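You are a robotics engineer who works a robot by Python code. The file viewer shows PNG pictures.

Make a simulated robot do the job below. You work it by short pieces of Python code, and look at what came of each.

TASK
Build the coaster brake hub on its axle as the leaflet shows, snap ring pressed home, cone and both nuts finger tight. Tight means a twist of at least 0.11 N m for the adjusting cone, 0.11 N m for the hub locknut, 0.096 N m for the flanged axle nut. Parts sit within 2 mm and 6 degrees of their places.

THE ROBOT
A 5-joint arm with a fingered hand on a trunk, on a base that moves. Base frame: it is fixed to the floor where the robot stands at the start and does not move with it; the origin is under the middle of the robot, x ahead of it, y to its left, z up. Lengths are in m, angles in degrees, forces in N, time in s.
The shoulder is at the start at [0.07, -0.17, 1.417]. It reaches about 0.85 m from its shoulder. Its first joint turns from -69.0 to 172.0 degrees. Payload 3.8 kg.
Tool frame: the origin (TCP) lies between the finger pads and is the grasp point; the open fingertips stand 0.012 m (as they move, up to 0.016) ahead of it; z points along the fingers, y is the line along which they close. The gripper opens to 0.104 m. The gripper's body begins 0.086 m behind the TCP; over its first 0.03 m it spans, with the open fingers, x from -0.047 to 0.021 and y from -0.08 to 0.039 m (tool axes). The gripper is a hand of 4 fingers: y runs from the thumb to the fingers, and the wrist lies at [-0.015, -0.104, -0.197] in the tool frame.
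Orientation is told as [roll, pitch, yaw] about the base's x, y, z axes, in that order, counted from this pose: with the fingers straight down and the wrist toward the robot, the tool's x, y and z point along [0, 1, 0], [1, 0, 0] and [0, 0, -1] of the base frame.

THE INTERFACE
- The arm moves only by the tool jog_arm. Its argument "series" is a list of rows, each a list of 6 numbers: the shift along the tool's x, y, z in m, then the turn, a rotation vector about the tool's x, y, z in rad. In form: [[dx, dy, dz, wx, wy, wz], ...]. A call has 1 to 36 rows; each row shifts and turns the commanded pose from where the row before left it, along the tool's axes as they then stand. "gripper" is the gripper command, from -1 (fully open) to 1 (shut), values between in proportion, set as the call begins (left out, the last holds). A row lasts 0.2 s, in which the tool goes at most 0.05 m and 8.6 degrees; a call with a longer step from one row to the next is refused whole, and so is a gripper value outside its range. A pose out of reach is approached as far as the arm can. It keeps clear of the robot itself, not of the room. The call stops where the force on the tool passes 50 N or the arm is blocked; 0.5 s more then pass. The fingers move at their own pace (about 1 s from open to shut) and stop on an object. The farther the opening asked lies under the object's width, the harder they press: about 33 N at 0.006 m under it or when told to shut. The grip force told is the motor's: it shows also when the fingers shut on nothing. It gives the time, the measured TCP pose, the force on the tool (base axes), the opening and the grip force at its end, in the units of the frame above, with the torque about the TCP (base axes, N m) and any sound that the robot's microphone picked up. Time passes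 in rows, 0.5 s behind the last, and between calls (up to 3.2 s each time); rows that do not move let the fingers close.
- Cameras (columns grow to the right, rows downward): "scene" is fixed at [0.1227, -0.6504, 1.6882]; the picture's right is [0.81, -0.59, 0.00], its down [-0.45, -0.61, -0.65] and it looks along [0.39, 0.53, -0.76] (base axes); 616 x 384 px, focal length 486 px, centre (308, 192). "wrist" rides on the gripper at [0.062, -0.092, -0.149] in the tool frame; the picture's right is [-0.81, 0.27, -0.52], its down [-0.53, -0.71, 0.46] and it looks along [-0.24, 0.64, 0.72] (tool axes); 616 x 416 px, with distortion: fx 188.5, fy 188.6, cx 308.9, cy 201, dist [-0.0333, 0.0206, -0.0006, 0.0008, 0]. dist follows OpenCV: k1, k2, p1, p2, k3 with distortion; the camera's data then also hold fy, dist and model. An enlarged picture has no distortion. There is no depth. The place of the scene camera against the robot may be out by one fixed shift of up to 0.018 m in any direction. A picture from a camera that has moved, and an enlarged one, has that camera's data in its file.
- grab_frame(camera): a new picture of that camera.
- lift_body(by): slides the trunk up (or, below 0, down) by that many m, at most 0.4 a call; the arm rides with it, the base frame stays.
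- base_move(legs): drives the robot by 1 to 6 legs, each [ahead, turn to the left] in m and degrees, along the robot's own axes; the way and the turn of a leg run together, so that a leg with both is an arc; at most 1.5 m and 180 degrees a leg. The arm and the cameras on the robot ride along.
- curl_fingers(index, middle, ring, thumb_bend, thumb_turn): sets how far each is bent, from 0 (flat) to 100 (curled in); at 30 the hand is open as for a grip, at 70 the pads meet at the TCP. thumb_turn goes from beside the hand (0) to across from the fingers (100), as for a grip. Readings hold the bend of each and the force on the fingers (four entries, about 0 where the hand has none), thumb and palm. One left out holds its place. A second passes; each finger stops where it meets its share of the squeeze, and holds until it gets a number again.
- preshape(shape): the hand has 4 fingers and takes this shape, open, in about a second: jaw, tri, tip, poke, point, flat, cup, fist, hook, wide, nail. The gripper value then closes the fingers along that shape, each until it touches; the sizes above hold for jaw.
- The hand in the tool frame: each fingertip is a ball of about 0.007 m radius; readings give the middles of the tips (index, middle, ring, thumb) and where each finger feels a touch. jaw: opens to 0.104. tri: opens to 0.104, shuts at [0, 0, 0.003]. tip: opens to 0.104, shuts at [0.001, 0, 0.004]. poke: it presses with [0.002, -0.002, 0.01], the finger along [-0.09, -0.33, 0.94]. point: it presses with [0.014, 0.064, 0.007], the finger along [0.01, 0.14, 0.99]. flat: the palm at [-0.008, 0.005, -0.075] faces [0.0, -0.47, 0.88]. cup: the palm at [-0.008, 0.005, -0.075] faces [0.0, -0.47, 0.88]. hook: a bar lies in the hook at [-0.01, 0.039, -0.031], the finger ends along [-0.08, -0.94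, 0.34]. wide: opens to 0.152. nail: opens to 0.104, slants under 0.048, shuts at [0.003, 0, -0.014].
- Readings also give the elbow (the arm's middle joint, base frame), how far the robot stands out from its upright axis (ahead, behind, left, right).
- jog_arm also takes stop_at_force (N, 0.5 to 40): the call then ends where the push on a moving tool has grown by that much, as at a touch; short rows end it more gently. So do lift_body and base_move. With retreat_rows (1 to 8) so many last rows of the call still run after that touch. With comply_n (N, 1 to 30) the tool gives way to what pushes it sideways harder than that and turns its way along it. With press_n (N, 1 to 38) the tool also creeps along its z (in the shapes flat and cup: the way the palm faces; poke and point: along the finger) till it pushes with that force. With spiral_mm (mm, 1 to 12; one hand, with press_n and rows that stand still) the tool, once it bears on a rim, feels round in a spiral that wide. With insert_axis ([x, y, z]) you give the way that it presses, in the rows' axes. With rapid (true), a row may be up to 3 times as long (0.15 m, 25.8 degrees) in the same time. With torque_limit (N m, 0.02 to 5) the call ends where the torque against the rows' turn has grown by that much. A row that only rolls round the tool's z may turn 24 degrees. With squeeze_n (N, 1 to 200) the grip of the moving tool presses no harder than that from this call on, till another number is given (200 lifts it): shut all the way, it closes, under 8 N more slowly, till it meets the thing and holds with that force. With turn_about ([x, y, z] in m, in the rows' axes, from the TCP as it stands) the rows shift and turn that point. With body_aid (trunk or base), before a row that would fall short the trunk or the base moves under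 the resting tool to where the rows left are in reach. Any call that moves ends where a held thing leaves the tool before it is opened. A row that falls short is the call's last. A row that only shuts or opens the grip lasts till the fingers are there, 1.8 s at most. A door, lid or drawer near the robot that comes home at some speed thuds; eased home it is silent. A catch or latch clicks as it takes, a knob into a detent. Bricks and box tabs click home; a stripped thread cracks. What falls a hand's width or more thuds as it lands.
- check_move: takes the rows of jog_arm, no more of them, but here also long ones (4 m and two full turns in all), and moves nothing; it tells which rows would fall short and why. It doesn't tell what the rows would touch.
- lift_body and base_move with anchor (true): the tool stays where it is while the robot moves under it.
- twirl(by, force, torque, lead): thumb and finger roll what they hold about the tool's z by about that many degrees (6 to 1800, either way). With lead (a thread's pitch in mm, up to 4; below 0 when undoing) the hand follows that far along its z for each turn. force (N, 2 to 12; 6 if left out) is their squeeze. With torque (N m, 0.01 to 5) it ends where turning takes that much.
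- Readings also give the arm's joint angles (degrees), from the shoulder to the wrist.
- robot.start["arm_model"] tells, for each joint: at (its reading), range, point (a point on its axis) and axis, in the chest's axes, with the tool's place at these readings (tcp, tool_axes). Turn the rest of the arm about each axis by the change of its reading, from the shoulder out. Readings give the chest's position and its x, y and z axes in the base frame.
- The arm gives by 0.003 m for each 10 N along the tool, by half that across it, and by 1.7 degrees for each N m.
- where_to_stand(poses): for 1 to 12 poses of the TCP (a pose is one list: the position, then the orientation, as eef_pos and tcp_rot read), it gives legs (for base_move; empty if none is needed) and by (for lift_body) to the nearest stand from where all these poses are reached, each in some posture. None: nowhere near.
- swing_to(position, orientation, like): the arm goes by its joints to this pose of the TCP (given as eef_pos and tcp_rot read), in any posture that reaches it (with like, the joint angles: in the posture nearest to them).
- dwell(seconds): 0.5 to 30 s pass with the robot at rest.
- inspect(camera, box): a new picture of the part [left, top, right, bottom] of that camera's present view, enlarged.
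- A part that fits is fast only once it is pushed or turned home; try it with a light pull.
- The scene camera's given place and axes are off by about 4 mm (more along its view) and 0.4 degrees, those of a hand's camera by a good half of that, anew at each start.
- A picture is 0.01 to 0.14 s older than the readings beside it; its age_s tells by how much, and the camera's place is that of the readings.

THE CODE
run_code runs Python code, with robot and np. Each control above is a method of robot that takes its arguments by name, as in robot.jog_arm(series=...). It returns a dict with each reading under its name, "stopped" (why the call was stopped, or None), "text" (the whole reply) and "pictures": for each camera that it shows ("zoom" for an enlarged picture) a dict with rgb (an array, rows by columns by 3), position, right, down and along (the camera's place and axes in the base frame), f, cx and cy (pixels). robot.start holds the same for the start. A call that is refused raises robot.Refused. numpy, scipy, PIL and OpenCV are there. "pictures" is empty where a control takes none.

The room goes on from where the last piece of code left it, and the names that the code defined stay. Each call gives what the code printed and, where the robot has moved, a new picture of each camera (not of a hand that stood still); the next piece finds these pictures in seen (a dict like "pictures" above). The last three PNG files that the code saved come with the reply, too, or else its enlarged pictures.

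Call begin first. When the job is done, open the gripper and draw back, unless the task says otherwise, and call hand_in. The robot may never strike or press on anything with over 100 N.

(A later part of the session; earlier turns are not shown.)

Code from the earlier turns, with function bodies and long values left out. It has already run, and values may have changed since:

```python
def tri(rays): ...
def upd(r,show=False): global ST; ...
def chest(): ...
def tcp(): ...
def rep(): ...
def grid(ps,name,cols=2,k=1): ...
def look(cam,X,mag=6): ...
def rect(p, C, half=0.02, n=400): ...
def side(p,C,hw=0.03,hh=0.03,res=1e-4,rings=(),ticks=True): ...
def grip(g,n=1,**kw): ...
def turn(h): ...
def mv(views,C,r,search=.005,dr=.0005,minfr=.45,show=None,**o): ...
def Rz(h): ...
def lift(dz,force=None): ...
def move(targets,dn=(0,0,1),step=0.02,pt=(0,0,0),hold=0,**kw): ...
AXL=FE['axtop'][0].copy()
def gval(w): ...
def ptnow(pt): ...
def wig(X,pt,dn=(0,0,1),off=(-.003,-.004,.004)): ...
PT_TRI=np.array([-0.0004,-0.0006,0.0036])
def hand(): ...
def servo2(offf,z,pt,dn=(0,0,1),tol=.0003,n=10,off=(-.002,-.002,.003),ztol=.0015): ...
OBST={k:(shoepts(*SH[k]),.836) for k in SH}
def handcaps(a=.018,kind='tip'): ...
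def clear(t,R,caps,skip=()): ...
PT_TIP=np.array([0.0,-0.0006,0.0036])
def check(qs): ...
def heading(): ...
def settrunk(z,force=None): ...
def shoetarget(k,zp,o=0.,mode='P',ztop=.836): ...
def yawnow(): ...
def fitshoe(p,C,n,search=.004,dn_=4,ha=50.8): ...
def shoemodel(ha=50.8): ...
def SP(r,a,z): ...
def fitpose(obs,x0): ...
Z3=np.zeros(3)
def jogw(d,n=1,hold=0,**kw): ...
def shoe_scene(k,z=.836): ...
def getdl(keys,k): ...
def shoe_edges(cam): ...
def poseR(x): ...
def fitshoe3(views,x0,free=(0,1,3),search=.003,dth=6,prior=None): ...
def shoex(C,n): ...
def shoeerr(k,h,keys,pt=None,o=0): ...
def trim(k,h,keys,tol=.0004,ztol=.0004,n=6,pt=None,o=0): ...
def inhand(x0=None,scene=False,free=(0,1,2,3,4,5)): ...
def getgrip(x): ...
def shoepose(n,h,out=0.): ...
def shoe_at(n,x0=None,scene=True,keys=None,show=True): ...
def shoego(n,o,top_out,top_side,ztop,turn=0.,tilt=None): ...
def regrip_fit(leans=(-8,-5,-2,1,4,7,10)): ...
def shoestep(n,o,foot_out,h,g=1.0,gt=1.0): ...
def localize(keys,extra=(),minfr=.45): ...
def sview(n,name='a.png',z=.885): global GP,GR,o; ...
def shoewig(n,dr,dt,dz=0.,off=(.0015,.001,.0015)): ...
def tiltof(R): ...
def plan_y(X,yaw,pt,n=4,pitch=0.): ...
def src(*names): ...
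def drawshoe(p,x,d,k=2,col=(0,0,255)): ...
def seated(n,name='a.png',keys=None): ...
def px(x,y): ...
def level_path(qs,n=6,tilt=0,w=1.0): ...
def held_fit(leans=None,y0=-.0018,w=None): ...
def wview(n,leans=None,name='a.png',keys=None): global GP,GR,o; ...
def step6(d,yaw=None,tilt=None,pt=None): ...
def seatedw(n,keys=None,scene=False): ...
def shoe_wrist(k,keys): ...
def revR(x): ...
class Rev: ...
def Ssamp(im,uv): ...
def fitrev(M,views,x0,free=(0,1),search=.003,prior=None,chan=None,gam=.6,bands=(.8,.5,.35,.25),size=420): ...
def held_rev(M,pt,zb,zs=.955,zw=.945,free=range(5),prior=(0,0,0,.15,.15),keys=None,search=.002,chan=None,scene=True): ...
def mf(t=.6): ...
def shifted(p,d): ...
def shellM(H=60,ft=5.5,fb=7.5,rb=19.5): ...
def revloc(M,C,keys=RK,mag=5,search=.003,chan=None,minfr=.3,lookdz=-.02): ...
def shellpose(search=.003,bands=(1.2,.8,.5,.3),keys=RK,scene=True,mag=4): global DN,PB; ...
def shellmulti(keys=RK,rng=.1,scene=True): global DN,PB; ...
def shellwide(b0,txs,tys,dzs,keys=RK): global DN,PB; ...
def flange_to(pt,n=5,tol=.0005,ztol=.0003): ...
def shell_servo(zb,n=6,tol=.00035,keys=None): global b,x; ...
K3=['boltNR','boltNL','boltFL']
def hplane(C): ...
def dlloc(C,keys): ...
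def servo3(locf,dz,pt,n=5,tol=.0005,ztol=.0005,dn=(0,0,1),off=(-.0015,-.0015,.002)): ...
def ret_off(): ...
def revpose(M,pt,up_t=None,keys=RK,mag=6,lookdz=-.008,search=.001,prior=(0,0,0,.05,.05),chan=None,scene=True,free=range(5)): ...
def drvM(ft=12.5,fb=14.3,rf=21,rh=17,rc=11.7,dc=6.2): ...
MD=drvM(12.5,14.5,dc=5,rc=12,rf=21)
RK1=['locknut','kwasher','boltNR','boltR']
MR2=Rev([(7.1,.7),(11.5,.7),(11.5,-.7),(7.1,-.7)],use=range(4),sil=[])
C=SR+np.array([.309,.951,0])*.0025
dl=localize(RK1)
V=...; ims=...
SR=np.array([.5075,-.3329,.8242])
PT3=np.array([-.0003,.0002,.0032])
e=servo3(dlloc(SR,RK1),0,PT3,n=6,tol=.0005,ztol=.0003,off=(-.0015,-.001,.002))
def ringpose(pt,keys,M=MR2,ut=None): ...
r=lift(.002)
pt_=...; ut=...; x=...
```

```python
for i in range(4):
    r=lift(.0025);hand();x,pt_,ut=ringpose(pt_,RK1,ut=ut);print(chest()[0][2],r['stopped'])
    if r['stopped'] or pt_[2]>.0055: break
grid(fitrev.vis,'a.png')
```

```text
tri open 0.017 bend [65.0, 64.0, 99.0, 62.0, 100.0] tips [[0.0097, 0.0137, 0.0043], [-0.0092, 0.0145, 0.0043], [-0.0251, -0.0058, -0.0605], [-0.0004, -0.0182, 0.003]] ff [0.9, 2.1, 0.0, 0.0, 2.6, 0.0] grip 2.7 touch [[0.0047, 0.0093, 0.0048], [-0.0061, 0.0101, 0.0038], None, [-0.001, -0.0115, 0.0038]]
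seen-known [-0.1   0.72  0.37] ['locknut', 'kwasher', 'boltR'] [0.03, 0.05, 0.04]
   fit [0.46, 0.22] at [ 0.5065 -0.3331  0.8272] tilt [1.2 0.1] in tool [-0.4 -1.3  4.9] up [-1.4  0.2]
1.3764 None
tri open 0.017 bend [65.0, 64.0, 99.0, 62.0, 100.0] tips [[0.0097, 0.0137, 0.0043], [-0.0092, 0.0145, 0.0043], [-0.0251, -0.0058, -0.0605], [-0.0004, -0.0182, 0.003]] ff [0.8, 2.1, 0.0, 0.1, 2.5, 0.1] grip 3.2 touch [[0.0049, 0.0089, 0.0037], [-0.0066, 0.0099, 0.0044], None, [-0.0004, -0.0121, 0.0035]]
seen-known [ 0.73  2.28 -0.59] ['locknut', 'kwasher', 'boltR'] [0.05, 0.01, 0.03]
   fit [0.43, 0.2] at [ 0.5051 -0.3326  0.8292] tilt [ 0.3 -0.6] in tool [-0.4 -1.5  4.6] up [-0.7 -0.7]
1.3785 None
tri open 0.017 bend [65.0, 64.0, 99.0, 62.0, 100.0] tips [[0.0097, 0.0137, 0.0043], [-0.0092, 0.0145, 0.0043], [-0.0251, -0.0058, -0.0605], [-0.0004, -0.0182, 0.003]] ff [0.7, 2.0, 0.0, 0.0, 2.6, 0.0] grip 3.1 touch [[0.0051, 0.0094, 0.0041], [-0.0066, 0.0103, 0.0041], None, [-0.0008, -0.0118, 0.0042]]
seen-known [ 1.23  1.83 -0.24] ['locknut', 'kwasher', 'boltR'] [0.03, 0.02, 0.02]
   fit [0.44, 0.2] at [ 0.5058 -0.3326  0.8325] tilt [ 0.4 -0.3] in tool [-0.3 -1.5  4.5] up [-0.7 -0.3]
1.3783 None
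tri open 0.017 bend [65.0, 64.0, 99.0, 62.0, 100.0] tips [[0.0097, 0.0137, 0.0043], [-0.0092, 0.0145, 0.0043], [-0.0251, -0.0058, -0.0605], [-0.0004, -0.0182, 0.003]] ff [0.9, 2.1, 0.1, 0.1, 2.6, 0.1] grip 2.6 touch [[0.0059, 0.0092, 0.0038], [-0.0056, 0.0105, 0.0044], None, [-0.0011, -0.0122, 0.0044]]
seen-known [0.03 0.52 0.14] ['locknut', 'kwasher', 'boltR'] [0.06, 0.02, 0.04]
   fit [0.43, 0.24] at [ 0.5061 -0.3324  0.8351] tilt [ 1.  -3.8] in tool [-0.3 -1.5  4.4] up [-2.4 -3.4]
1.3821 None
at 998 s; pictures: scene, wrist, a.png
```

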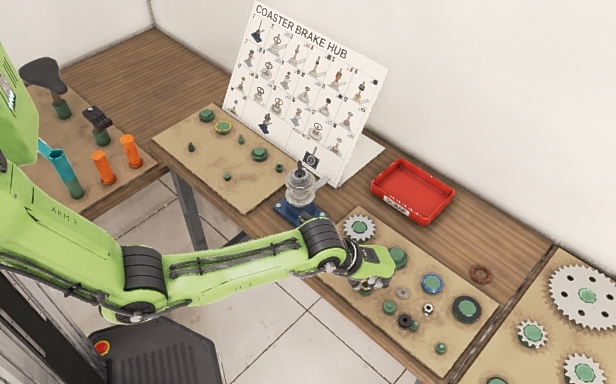

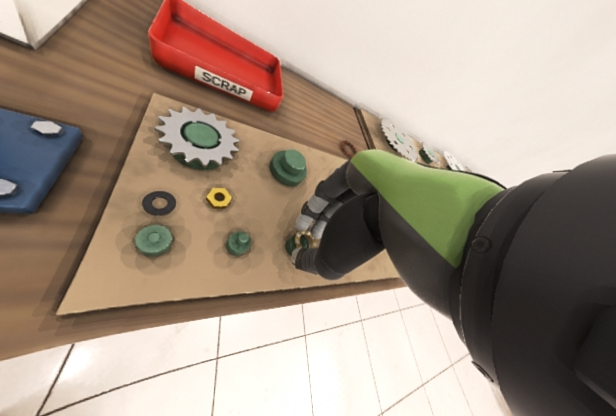

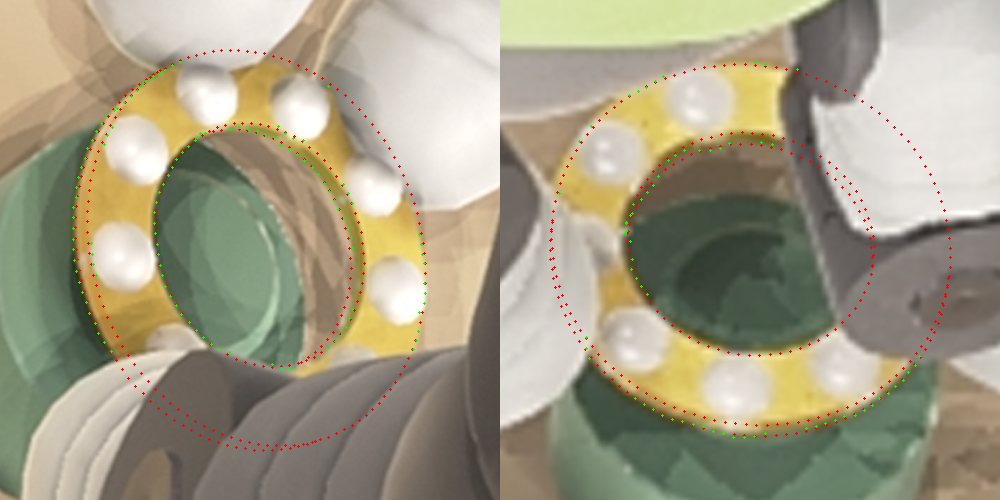

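```python
PR=np.array([-.0003,-.0015,.0045])
r=settrunk(1.45);hand()
if not r['stopped']:
    X=ptnow(PR);rr=np.hypot(*AXL[:2])/np.hypot(*X[:2])
    r=move([[X[0],X[1],1.0]],pt=PR);hand()
    Xn=Rz(heading()-7.3)@np.r_[AXL[:2],1.0];r=move([Xn],pt=PR);hand()
    turn(7.3);r=move([[AXL[0],AXL[1],.985]],pt=PR,hold=1);rep();hand()
    f=held_rev(MR2,PR,-.002,zs=.955,zw=.95,keys=K3,chan=(1,0,-1),prior=(0,0,0,.3,.3));print(f()*1e3);grid(f.vis,'a.png')
```

```text
tri open 0.017 bend [65.0, 64.0, 99.0, 62.0, 100.0] tips [[0.0097, 0.0137, 0.0043], [-0.0092, 0.0145, 0.0043], [-0.0251, -0.0058, -0.0605], [-0.0004, -0.0182, 0.003]] ff [0.9, 2.1, 0.1, 0.1, 2.6, 0.0] grip 2.5 touch [[0.0049, 0.0092, 0.004], [-0.0059, 0.0105, 0.0039], None, [-0.0011, -0.0114, 0.0038]]
tri open 0.017 bend [65.0, 64.0, 99.0, 62.0, 100.0] tips [[0.0097, 0.0137, 0.0043], [-0.0092, 0.0145, 0.0043], [-0.0251, -0.0058, -0.0605], [-0.0004, -0.0182, 0.003]] ff [0.8, 2.1, 0.0, 0.1, 2.6, 0.1] grip 3.1 touch [[0.0053, 0.0096, 0.0043], [-0.0061, 0.0102, 0.0038], None, [-0.0015, -0.0119, 0.0044]]
tri open 0.017 bend [65.0, 64.0, 99.0, 62.0, 100.0] tips [[0.0097, 0.0137, 0.0043], [-0.0092, 0.0145, 0.0043], [-0.0251, -0.0058, -0.0605], [-0.0004, -0.0182, 0.003]] ff [0.8, 2.1, 0.0, 0.0, 2.5, 0.0] grip 3.3 touch [[0.0053, 0.0095, 0.0042], [-0.0058, 0.0097, 0.0034], None, [-0.0002, -0.0122, 0.0042]]
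chest [-0.0007 -0.0031  1.4513] heading 7.39 [0.0028, -0.0041, 7.4]
t 1004.9 tcp [ 0.5218 -0.091   0.9906] [ 0.1 -0.1  7.3] eef [ 0.5215 -0.0906  0.9903] q [  4.5   0.  106.2 -73.6   0.1] F [0.0, -0.2, -0.1] open 0.017 grip 2.9 
tri open 0.017 bend [65.0, 64.0, 99.0, 62.0, 100.0] tips [[0.0097, 0.0137, 0.0043], [-0.009, 0.0136, 0.0037], [-0.0251, -0.0058, -0.0605], [-0.0004, -0.0182, 0.003]] ff [0.9, 1.9, 0.1, 0.0, 2.4, 0.0] grip 2.9 touch [[0.0053, 0.0087, 0.0036], [-0.0059, 0.0096, 0.0043], None, [-0.0013, -0.0119, 0.0031]]
seen-known [ 0.87  0.32 -1.19] ['boltNR', 'boltNL', 'boltFL'] [0.13, 0.1, 0.05]
    [np.float64(0.13), 9.6, np.float64(0.03), 9.3] fit [0.36, 0.3] in tool [-0.7 -1.3  5. ] tilt [ 0.7 -3.8] top z 0.9868 bottom z 0.9848 [-1.4949 -1.2837  0.    ]
at 1005 s; pictures: scene, wrist, a.png
```

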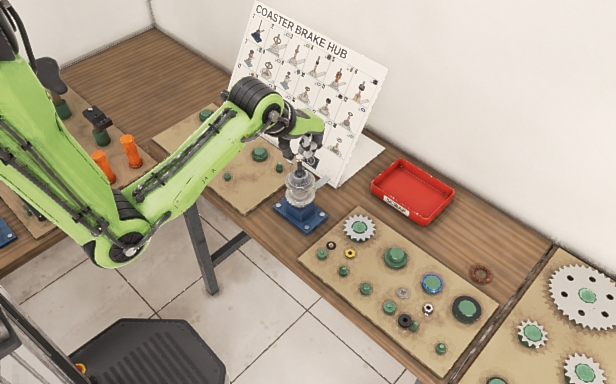

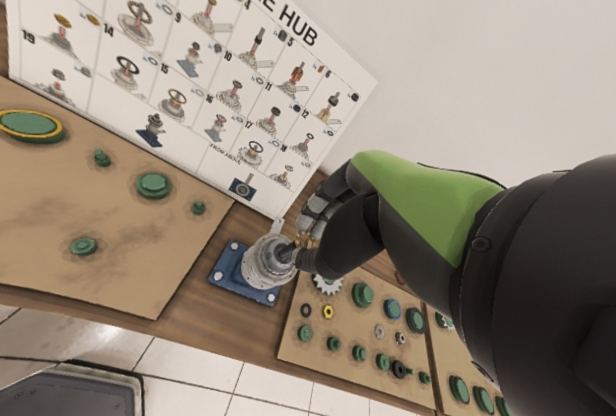

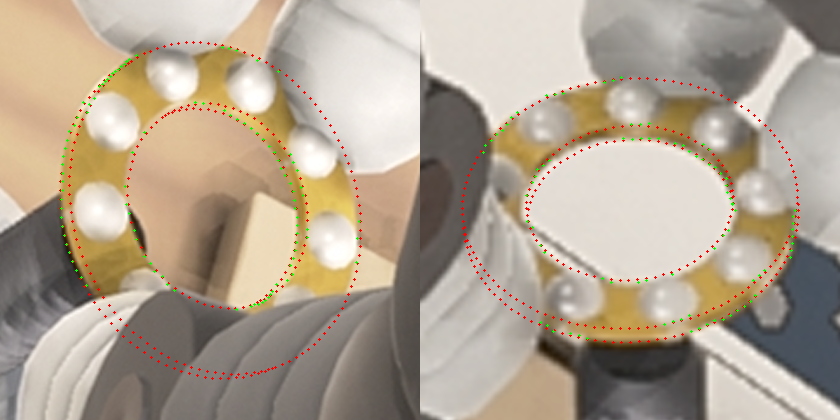

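```python
o=servo2(f,.977,PR,tol=.0005,n=5)
r=lift(-.012,2.5);print(r['stopped']);hand()
f=held_rev(MR2,f.st['pt'],-.002,zs=None,zw=None,keys=K3,chan=(1,0,-1),prior=(0,0,0,.3,.3));o=f();print(o*1e3)
if np.hypot(*o[:2])<.0015:
    r=lift(.9465-f.x[2],2.5);print(r['stopped']);hand();print(f()*1e3)
grid(f.vis+[f.V[0][0],f.V[1][0]],'a.png')
```

```text
seen-known [ 0.92  0.31 -1.35] ['boltNR', 'boltNL', 'boltFL'] [0.12, 0.12, 0.03]
    [np.float64(0.14), 9.6, np.float64(0.03), 9.3] fit [0.35, 0.32] in tool [-0.7 -1.3  5.1] tilt [ 0.8 -3.9] top z 0.9868 bottom z 0.9848   off [-1.46 -1.3 ] z 0.9861
seen-known [ 0.15  0.44 -1.38] ['boltNR', 'boltNL', 'boltFL'] [0.1, 0.12, 0.04]
    [np.float64(-3.09), 9.2, np.float64(0.0), 9.3] fit [0.38, 0.36] in tool [-0.3 -1.8  4.4] tilt [ 2.4 -1.2] top z 0.9772 bottom z 0.9752   off [ 0.6  -0.07] z 0.9757
seen-known [ 1.08  0.77 -1.08] ['boltNR', 'boltNL', 'boltFL'] [0.07, 0.09, 0.03]
    [np.float64(-3.03), 9.7, np.float64(0.03), 9.3] fit [0.38, 0.37] in tool [-0.5 -1.5  4.7] tilt [ 2.7 -1.1] top z 0.9767 bottom z 0.9747   off [-0.33 -0.15] z 0.9759
None
tri open 0.017 bend [65.0, 64.0, 99.0, 62.0, 100.0] tips [[0.0097, 0.0137, 0.0043], [-0.009, 0.0136, 0.0037], [-0.0251, -0.0058, -0.0605], [-0.0004, -0.0182, 0.003]] ff [0.8, 2.1, 0.0, 0.0, 2.5, 0.0] grip 3.0 touch [[0.0042, 0.0097, 0.0051], [-0.0061, 0.0107, 0.0047], None, [-0.0003, -0.0117, 0.0034]]
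seen-known [-0.32 -0.29 -1.42] ['boltNR', 'boltNL', 'boltFL'] [0.08, 0.17, 0.09]
    [] fit [0.36, 0.25] in tool [-0.4 -1.6  4.6] tilt [ 2.4 -0.8] top z 0.9644 bottom z 0.9624 [ 0.0625  0.5497 -0.    ]
None
tri open 0.017 bend [65.0, 64.0, 99.0, 62.0, 100.0] tips [[0.0097, 0.0137, 0.0043], [-0.009, 0.0136, 0.0037], [-0.0251, -0.0058, -0.0605], [-0.0004, -0.0182, 0.003]] ff [0.8, 2.0, 0.0, 0.0, 2.3, 0.0] grip 3.1 touch [[0.0053, 0.009, 0.0041], [-0.0057, 0.0099, 0.0043], None, [-0.0012, -0.0115, 0.0035]]
seen-known [-0.34 -1.14  0.19] ['boltNR', 'boltNL', 'boltFL'] [0.13, 0.15, 0.09]
    [] fit [0.34, 0.29] in tool [-0.5 -1.4  5.1] tilt [ 2.2 -0.6] top z 0.9468 bottom z 0.9448 [-0.2711  0.2938 -0.    ]
at 1010 s; pictures: scene, wrist, a.png
```

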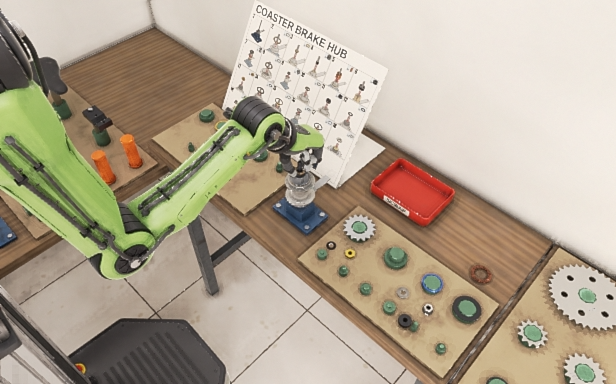

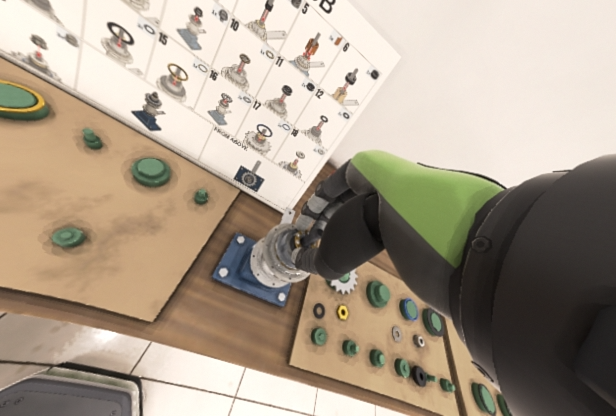

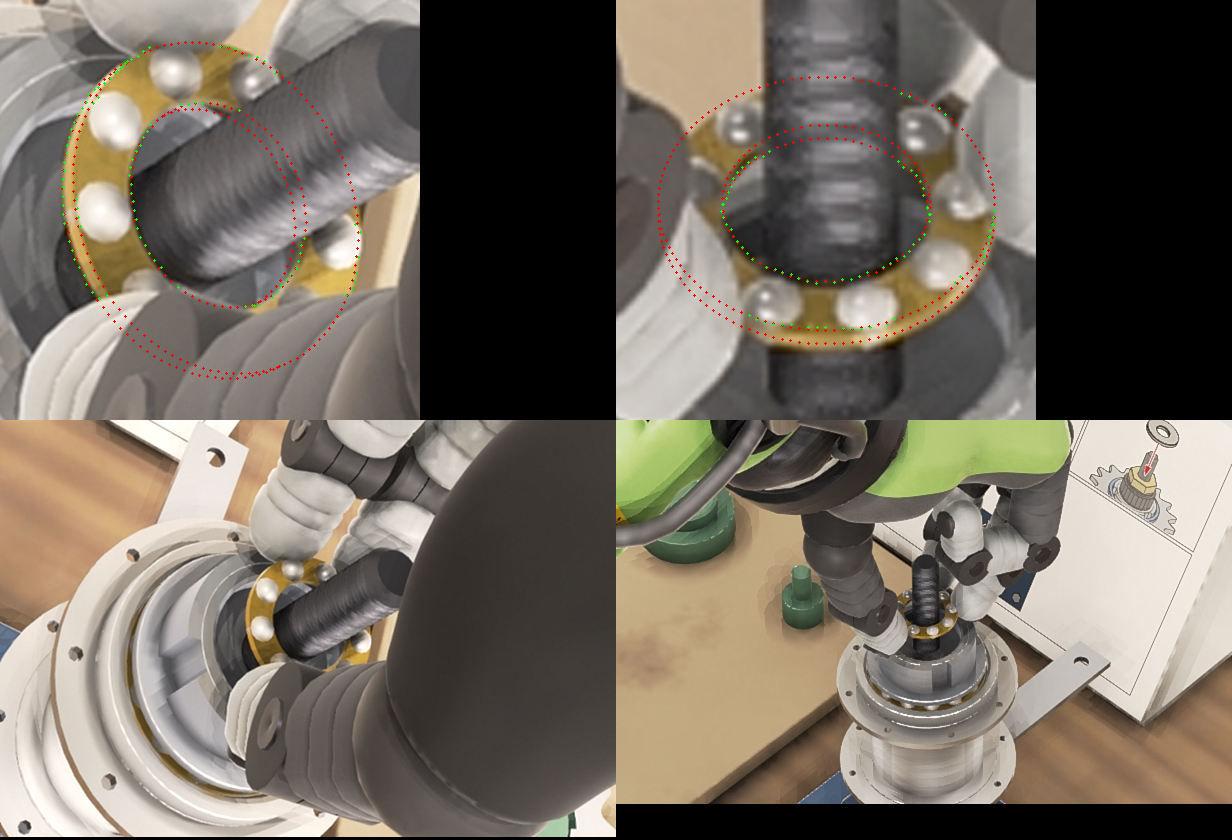

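```python
def ret2_off():
    dl=localize(K3);Ct=ptnow(PR);V=[(look('wrist',Ct-[0,0,.006],5),dl),(look('scene',Ct),Z3)]
    xs=fitrev(MD,V,DRX,free=(0,1),search=.0006);fs=fitrev.fr;v=fitrev.vis
    x=fitrev(MR2,V,np.r_[Ct-dl,0,0],free=range(5),search=.0015,chan=(1,0,-1),prior=(0,0,0,.4,.4));ret2_off.vis=v+fitrev.vis;ret2_off.x=x
    print('   driver',((xs[:2]-AXL[:2])*1e3).round(2),fs,'ring',fitrev.fr,'over rim',round((x[2]-xs[2])*1e3,1),'tilt',np.degrees(x[3:]).round(1),end=' ');return (x[:3]-xs[:3])*[1,1,0]
DRX=np.r_[AXL[0]-.0002,AXL[1]-.0003,.9359,0,-.01]
PR=np.array([-.0004,-.0015,.0047])
r=lift(-.003,2.5);print(r['stopped']);hand();print(ret2_off()*1e3);grid(ret2_off.vis,'a.png')
```

```text
None
tri open 0.017 bend [65.0, 64.0, 99.0, 62.0, 100.0] tips [[0.0097, 0.0137, 0.0043], [-0.009, 0.0136, 0.0037], [-0.0251, -0.0058, -0.0605], [-0.0004, -0.0182, 0.003]] ff [0.8, 2.1, 0.1, 0.1, 2.5, 0.1] grip 2.1 touch [[0.0043, 0.0092, 0.0034], [-0.0063, 0.0096, 0.004], None, [-0.0011, -0.0118, 0.0043]]
seen-known [ 1.06  0.93 -1.3 ] ['boltNR', 'boltNL', 'boltFL'] [0.14, 0.09, 0.05]
   driver [-0.12 -0.37] [0.48, 0.38] ring [0.32, 0.23] over rim 7.6 tilt [ 0.  -0.9] [-0.3048  0.4046  0.    ]
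at 1010 s; pictures: scene, wrist, a.png
```

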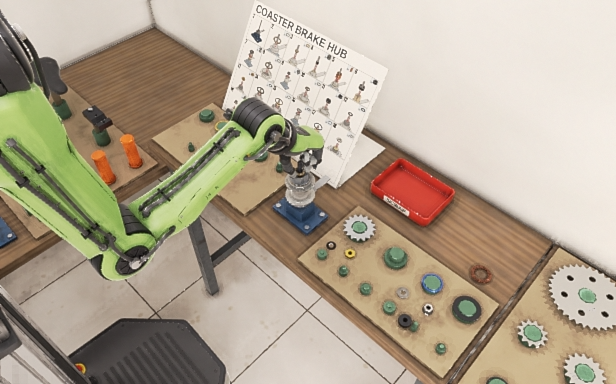

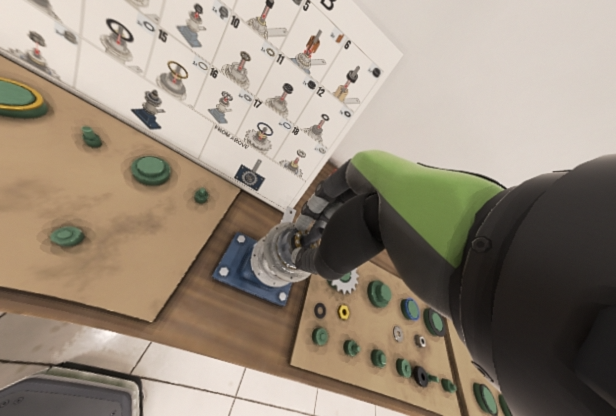

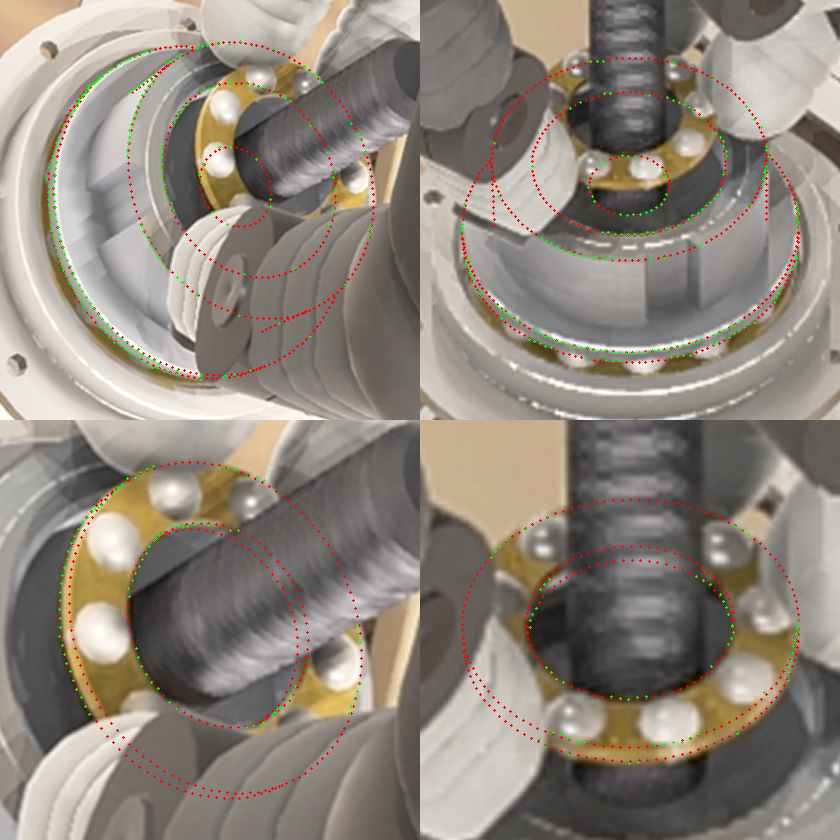

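```python
r=lift(-.0007,2.5)
r=grip(gval(.032),3);hand();print(r['text'][-200:])
r=lift(.05,3);rep()
dl=localize(K3);C=np.r_[AXL[:2],.933];V=[(look('wrist',C,6),dl),(look('scene',C),Z3)]
x=fitrev(MR2,V,np.r_[C,0,0],free=range(5),search=.0015,chan=(1,0,-1),prior=(0,0,0,.1,.1));print(fitrev.fr,x[:3]-[AXL[0],AXL[1],0],np.degrees(x[3:]))
grid([V[0][0],V[1][0]]+fitrev.vis,'a.png')
```

```text
tri open 0.0338 bend [58.0, 58.0, 95.0, 56.0, 100.0] tips [[0.0088, 0.023, 0.0042], [-0.0082, 0.0237, 0.0043], [-0.025, -0.0066, -0.0559], [0.0002, -0.0241, 0.0018]] ff [0.0, 0.0, 0.0, 0.0, 0.0, 0.1] grip 0.1 touch None
 x, y, heading: [0.0028, -0.0041, 7.4]
stands out: [0.568, 0.272, 0.309, 0.309]
chest position: [0.0, -0.0021, 1.4177]
chest axes: [[0.9918, 0.128, 0.0], [-0.128, 0.9918, 0.0001], [0.0, -0.0001, 1.0]]
t 1016.3 tcp [ 0.5233 -0.0901  0.9956] [0.1 0.  7.4] eef [ 0.5224 -0.0916  0.9966] q [  4.4  -0.1 104.1 -71.5   0. ] F [0.2, 0.7, -0.2] open 0.0336 grip 0.0 
seen-known [ 0.36  0.08 -1.74] ['boltNR', 'boltNL', 'boltFL'] [0.14, 0.21, 0.14]
[0.47, 0.34] [-0.0004 -0.0002  0.9338] [0.9409 0.8653]
at 1016 s; pictures: scene, wrist, a.png
```

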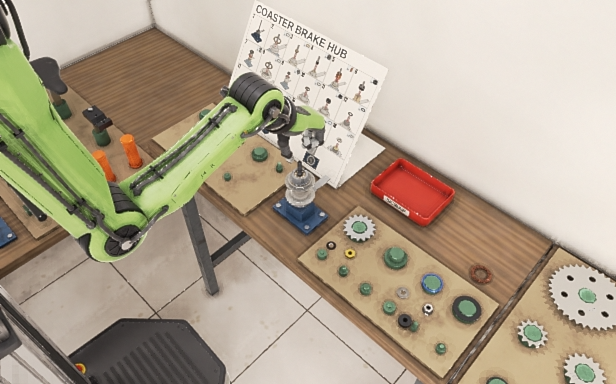

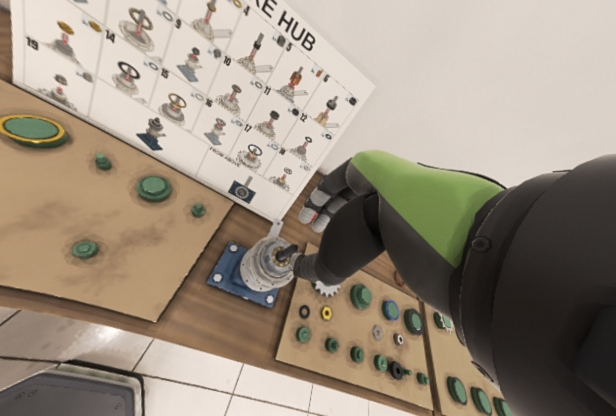

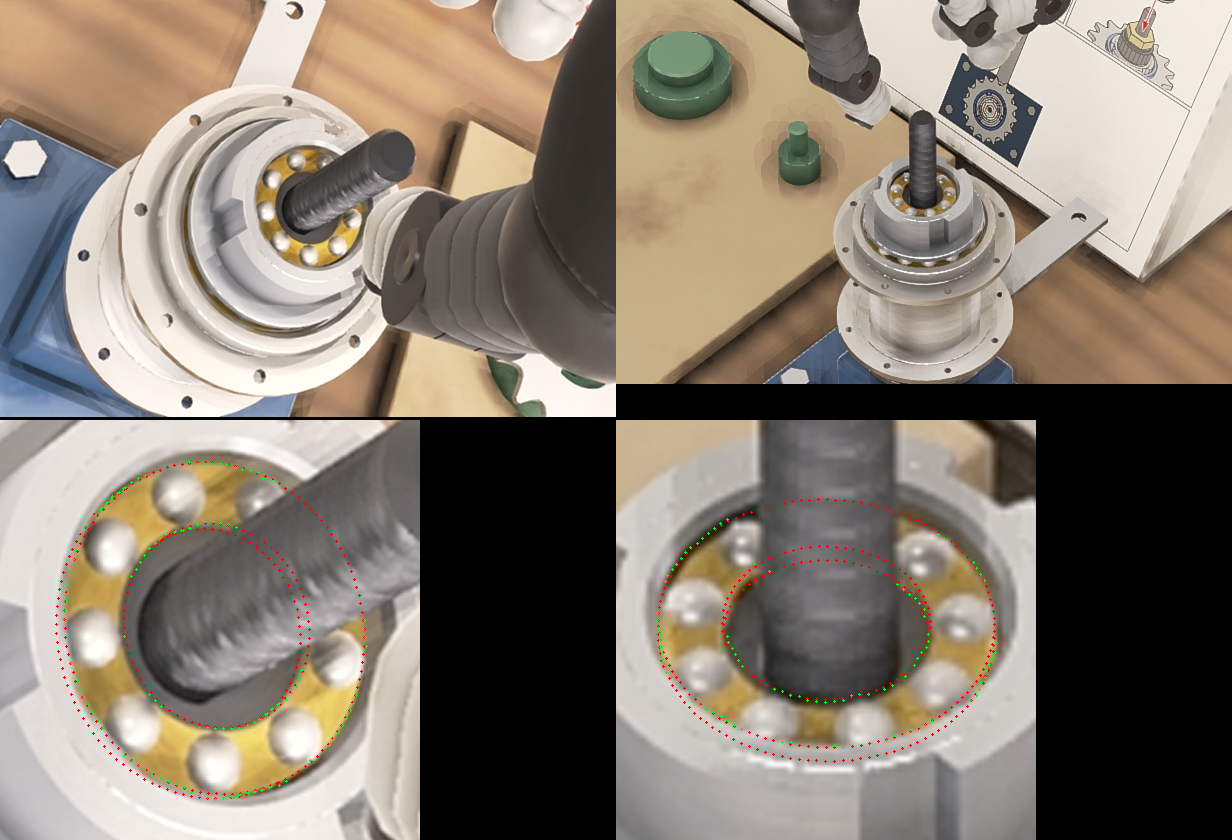

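```python
CN=np.array([.5216,-.4296,.8238])
r=lift(.02);upd(robot.preshape(shape='tip'));grip(gval(.036),2);hand()
turn(hplane(CN));move([[CN[0]-.02,CN[1]+.01,1.0]],pt=PT_TIP)
settrunk(1.38,5);move([[CN[0]-.03,CN[1]+.015,.885]],pt=PT_TIP,hold=1);rep()
dl=localize(['locknut','kwasher','swasher','boltR'])
w=look('wrist',CN,6);s=look('scene',CN,6)
grid([side(shifted(w,dl),CN-[0,0,.005],.025,.025,8e-5),side(s,CN-[0,0,.005],.025,.025,8e-5),rect(shifted(w,dl),CN,.05,625),rect(s,CN,.05,625)],'a.png')
```

```text
tip open 0.0355 bend [56.0, 93.0, 95.0, 57.0, 100.0] tips [[0.0004, 0.0244, 0.0036], [-0.009, -0.0034, -0.0469], [-0.0252, -0.0066, -0.0556], [-0.0003, -0.0258, 0.0029]] ff [0.0, 0.0, 0.0, 0.0, 0.0, 0.0] grip 0.1 touch None
chest [-0.0012 -0.0039  1.4846] heading -25.82 [-0.0033, -0.0042, -25.7]
t 1031.7 tcp [ 0.4906 -0.414   0.8866] [ -0.1  -0.  -25.9] eef [ 0.4919 -0.4136  0.8881] q [ 23.4   0.2  72.9 -59.3   0.1] F [-0.4, 0.0, -0.1] open 0.0355 grip 0.0 
seen-known [ 0.18  1.71 -1.58] ['locknut', 'kwasher', 'swasher'] [0.0, 0.11, 0.11]
at 1032 s; pictures: scene, wrist, a.png
```

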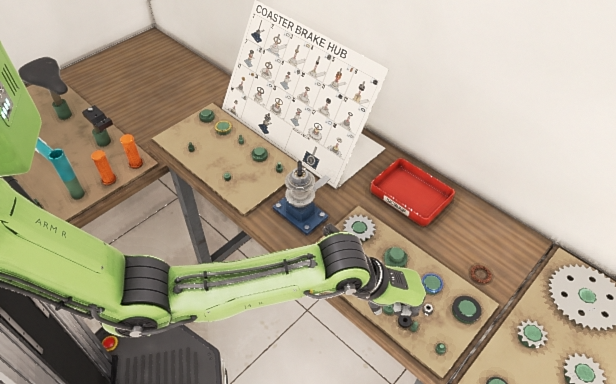

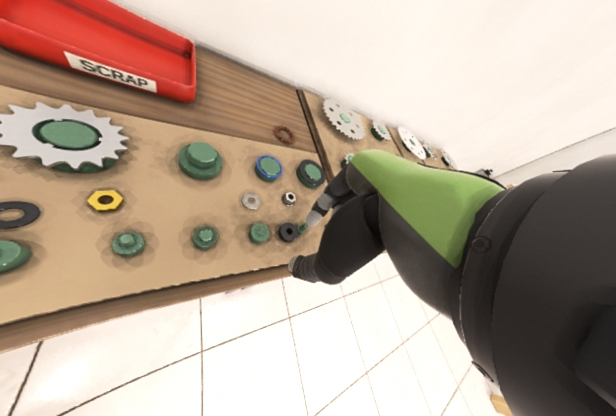

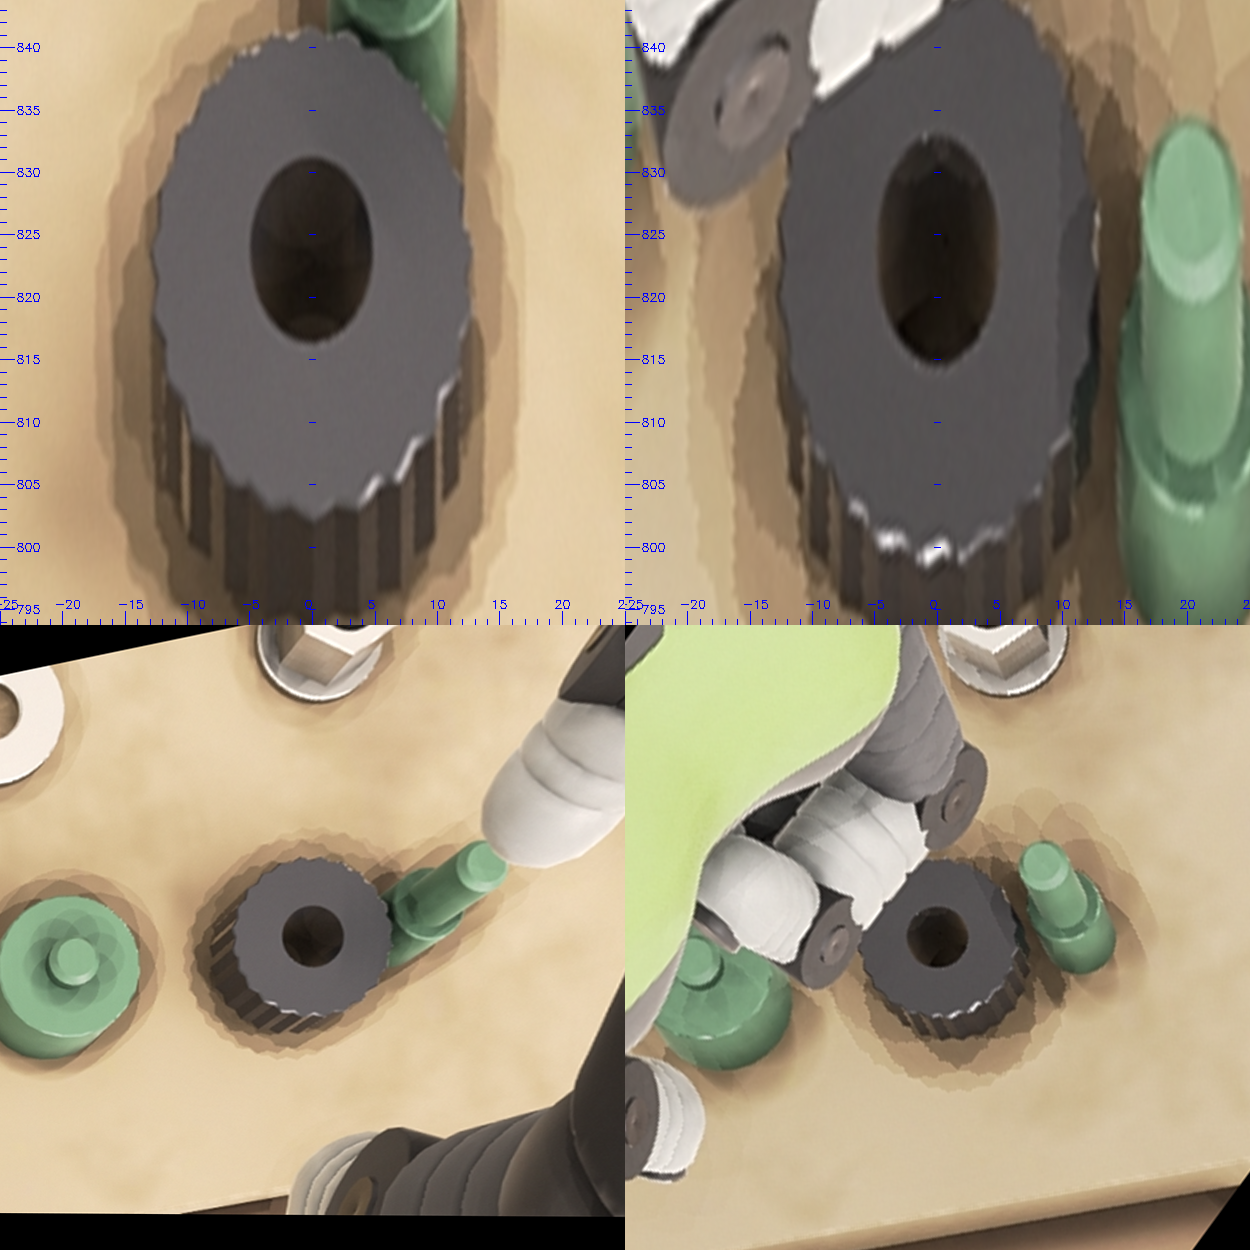

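```python
C,r0,e,info=mv([shifted(w,dl),s],[.526,-.449,.838],.0031,search=.005,dr=.0005,minfr=.2,chan=(0,1,0),pol=-1);print(C,r0,e,info)
def ray(p,X): d=np.array(X)-p['position'];return p['position'],d/np.linalg.norm(d)
# pin top from the two top views above
Xw=CN+np.array([(312.5-240)*.00016,(312.5-483)*.00016,0]);Xs=CN+np.array([(312.5-238)*.00016,(312.5-419)*.00016,0])
PD,e=tri([ray(shifted(w,dl),Xw),ray(s,Xs)]);print('pin top',PD,e)
def disc(C,r):
    th=np.radians(np.arange(0,360,10));return np.vstack([np.c_[C[0]+q*np.cos(th),C[1]+q*np.sin(th)] for q in (r,r*.6,r*.25)])
OBST_L=dict(OBST)
OBST.update(pinD=(disc(PD,.004),PD[2]),pegD=(disc(PD,.006),.8222),pegC=(disc([.5165,-.3915],.0118),.826),fnut=(disc([.5771,-.437],.0105),.8213),snap=(disc([.62,-.404],.021),.828),dust=(disc([.634,-.482],.029),.828))
t,R=tcp();G=np.r_[CN[:2],.8195]
for a in (.025,.0195): print(clear(G-R@PT_TIP,R,handcaps(a,'tip')))
```

```text
[ 0.5276 -0.4494  0.8349] 0.0037083109211955316 [0.07 0.07] [np.float64(0.63), np.float64(0.61)]
pin top [ 0.5279 -0.4494  0.8353] [4.132839831072163e-05, 4.1328398310786915e-05]
[(np.float64(0.9), 'board'), (np.float64(5.3), 'pegD'), (np.float64(7.2), 'fnut'), (np.float64(7.3), 'pinD')]
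[(np.float64(0.9), 'board'), (np.float64(2.6), 'pegD'), (np.float64(4.6), 'pinD'), (np.float64(10.7), 'fnut')]
at 1032 s; pictures: none, as the robot has not moved
```

```python
RK2=['locknut','kwasher','swasher','cone']
G=np.r_[CN[:2],.8205]
move([G+dl+[0,0,.04]],pt=PT_TIP);wig(G+dl+[0,0,.024],PT_TIP)
e=servo3(dlloc(G,RK2),.024,PT_TIP,n=4,tol=.0005,ztol=.001)
r=lift(-.024+e[2],3);print(r['stopped']);dl=localize(RK2);print('err',((G+dl-ptnow(PT_TIP))*1e3).round(2));hand()
grid([look('wrist',G,4),look('scene',G,6)],'a.png')
```

```text
seen-known [ 0.2   1.47 -1.22] ['locknut', 'swasher', 'cone'] [0.1, 0.07, 0.07]
   err [1.6  0.46 0.59]
seen-known [ 0.83  1.18 -0.65] ['locknut', 'swasher', 'cone'] [0.09, 0.06, 0.06]
   err [-0.24 -0.24  0.45]
None
seen-known [1.24 1.23 0.83] ['swasher', 'cone'] [0.03, 0.03]
err [-0.1   0.15  0.63]
tip open 0.0355 bend [56.0, 93.0, 95.0, 57.0, 100.0] tips [[0.0004, 0.0244, 0.0036], [-0.009, -0.0034, -0.0469], [-0.0252, -0.0066, -0.0556], [-0.0003, -0.0258, 0.0029]] ff [0.0, 0.1, 0.0, 0.0, 0.0, 0.0] grip 0.1 touch None
at 1037 s; pictures: scene, wrist, a.png
```

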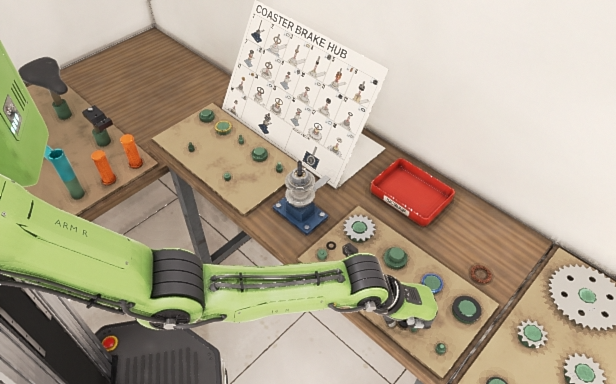

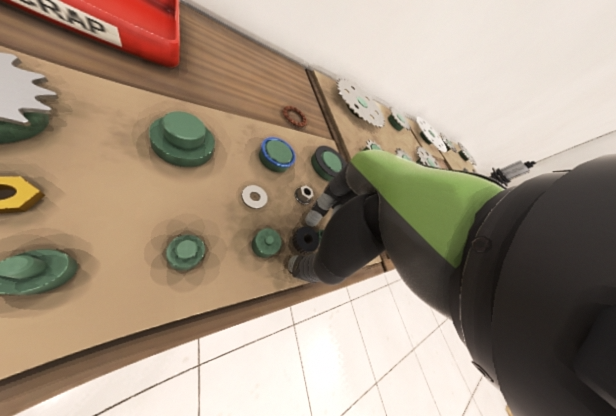

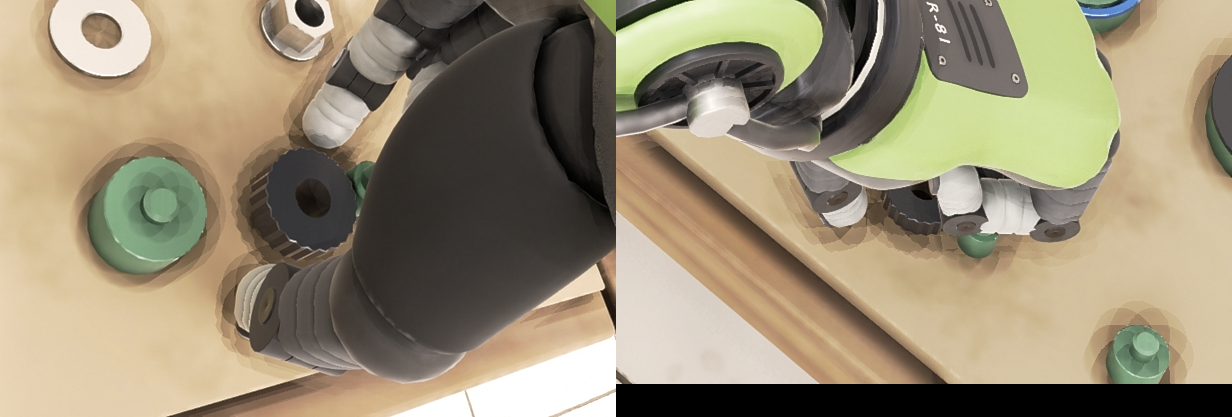

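```python
r=grip(1,3,squeeze_n=8);hand()
r=lift(.008);hand();r=lift(.04);hand();rep()
MCN=Rev([(4.85,0),(12.3,0),(12.3,-9),(9,-9),(7,-13.6),(4.85,-13.6)],use=[0,1,2],sil=[1])
x,pt_,ut=revpose(MCN,PT_TIP+[0,0,-.0038],None,keys=['locknut','kwasher','swasher'],lookdz=-.004,search=.002)
grid([revpose.V[0][0],revpose.V[1][0]]+fitrev.vis,'a.png')
```

```text
tip open 0.0218 bend [61.0, 96.0, 99.0, 63.0, 100.0] tips [[-0.0001, 0.0173, 0.0042], [-0.0085, -0.0027, -0.0534], [-0.0253, -0.0066, -0.0614], [0.0003, -0.017, 0.0029]] ff [7.4, 0.1, 0.0, 0.1, 7.4, 0.0] grip 7.9 touch [[0.0001, 0.0147, 0.0039], None, None, [-0.0005, -0.0115, 0.0034]]
tip open 0.0216 bend [61.0, 100.0, 100.0, 63.0, 100.0] tips [[-0.0001, 0.0173, 0.0042], [-0.0088, -0.0033, -0.058], [-0.0253, -0.0046, -0.065], [0.0003, -0.017, 0.0029]] ff [7.6, 0.0, 0.1, 0.0, 7.5, 0.0] grip 8.2 touch [[-0.0002, 0.0141, 0.004], None, None, [-0.0001, -0.0114, 0.0031]]
tip open 0.0216 bend [61.0, 100.0, 100.0, 63.0, 100.0] tips [[-0.0001, 0.0173, 0.0042], [-0.0087, -0.002, -0.0593], [-0.0245, -0.0043, -0.0661], [0.0003, -0.017, 0.0029]] ff [7.5, 0.0, 0.0, 0.1, 7.6, 0.1] grip 7.9 touch [[-0.0002, 0.0135, 0.0034], None, None, [0.0001, -0.0111, 0.0031]]
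t 1040.2 tcp [ 0.5222 -0.4286  0.871 ] [  0.1   0.  -26.1] eef [ 0.5229 -0.4289  0.8721] q [ 31.7   0.1  52.  -46.7   0.3] F [0.1, -0.8, -0.6] open 0.0216 grip 7.9 
seen-known [-0.12  1.06 -0.3 ] ['locknut', 'swasher'] [0.12, 0.1]
   fit [0.56, 0.36] at [ 0.5221 -0.4301  0.8715] tilt [-0.5 -0.5] in tool [-0.5 -0.  -0.2] up [ 0.3 -0.7]
at 1040 s; pictures: scene, wrist, a.png
```

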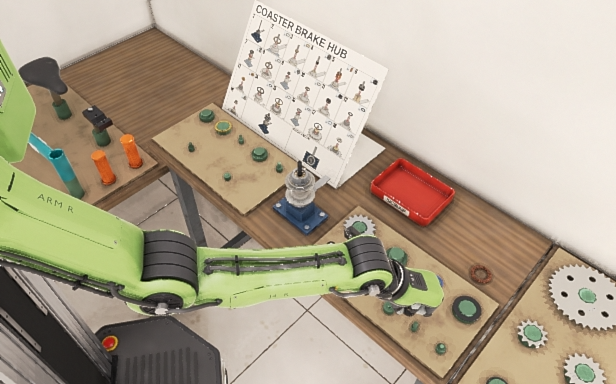

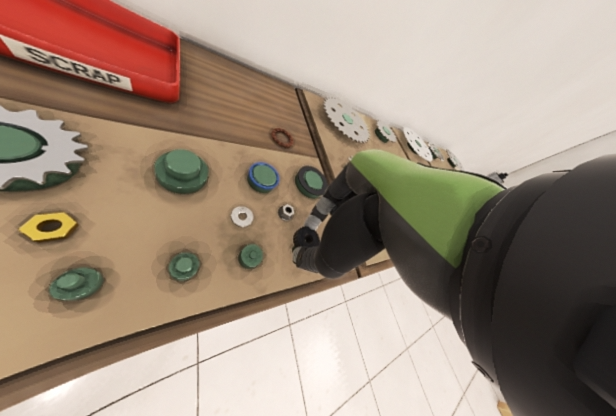

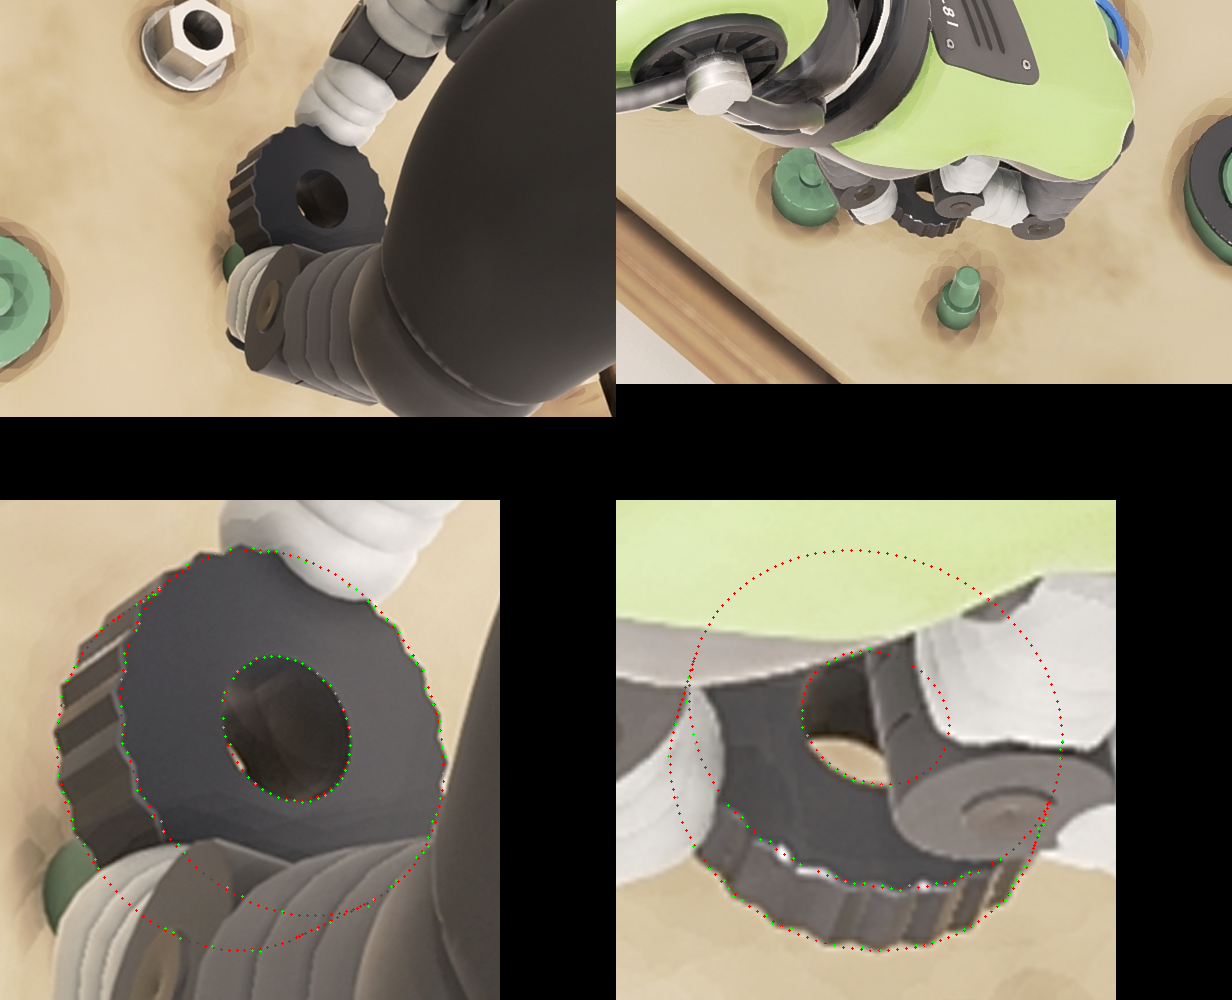

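```python
PC=np.array([-.0004,0,-.0002])
r=settrunk(1.45)
X=ptnow(PC);r=move([[X[0],X[1],1.015]],pt=PC)
Xn=Rz(heading()-7.3)@np.r_[AXL[:2],1.015];r=move([Xn],pt=PC);hand()
turn(7.3);r=move([[AXL[0],AXL[1],.997]],pt=PC,hold=1);rep();hand()
f=held_rev(MCN,PC,-.0136,zs=.955,zw=None,keys=K3,prior=(0,0,0,.2,.2));print(f()*1e3)
s=look('scene',np.r_[AXL[:2],.98],6)
grid(f.vis+[side(s,np.r_[AXL[:2],.98],.02,.025,1e-4),f.V[0][0]],'a.png')
```

```text
tip open 0.0216 bend [61.0, 100.0, 100.0, 63.0, 100.0] tips [[-0.0001, 0.0173, 0.0042], [-0.0087, -0.002, -0.0593], [-0.0245, -0.0043, -0.0661], [0.0003, -0.017, 0.0029]] ff [7.4, 0.0, 0.0, 0.0, 7.4, 0.1] grip 8.0 touch [[-0.0004, 0.0145, 0.0036], None, None, [0.0002, -0.0111, 0.0028]]
chest [-0.0009 -0.0027  1.4509] heading 7.68 [-0.0023, -0.0048, 8.0]
t 1047.7 tcp [ 0.5202 -0.0912  0.9984] [-0.1 -0.1  7.2] eef [ 0.5204 -0.0913  0.9964] q [  4.5   0.4 107.5 -74.9   0.5] F [1.1, -0.8, -0.4] open 0.0214 grip 8.2 
tip open 0.0214 bend [61.0, 100.0, 100.0, 63.0, 100.0] tips [[-0.0001, 0.0173, 0.0042], [-0.0087, -0.002, -0.0593], [-0.0245, -0.0043, -0.0661], [-0.0008, -0.0169, 0.0033]] ff [7.1, 0.0, 0.1, 0.0, 7.1, 0.1] grip 8.2 touch [[0.0002, 0.0138, 0.0044], None, None, [-0.0005, -0.0107, 0.0029]]
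seen-known [-0.57  0.1   0.13] ['boltNR', 'boltNL', 'boltFL'] [0.16, 0.16, 0.07]
    [np.float64(0.03), 9.3] fit [0.55, 0.44] in tool [-0.9  0.4  0.5] tilt [ 0.2 -1.3] top z 0.9977 bottom z 0.9841 [ 0.2112 -1.3362  0.    ]
at 1048 s; pictures: scene, wrist, a.png
```

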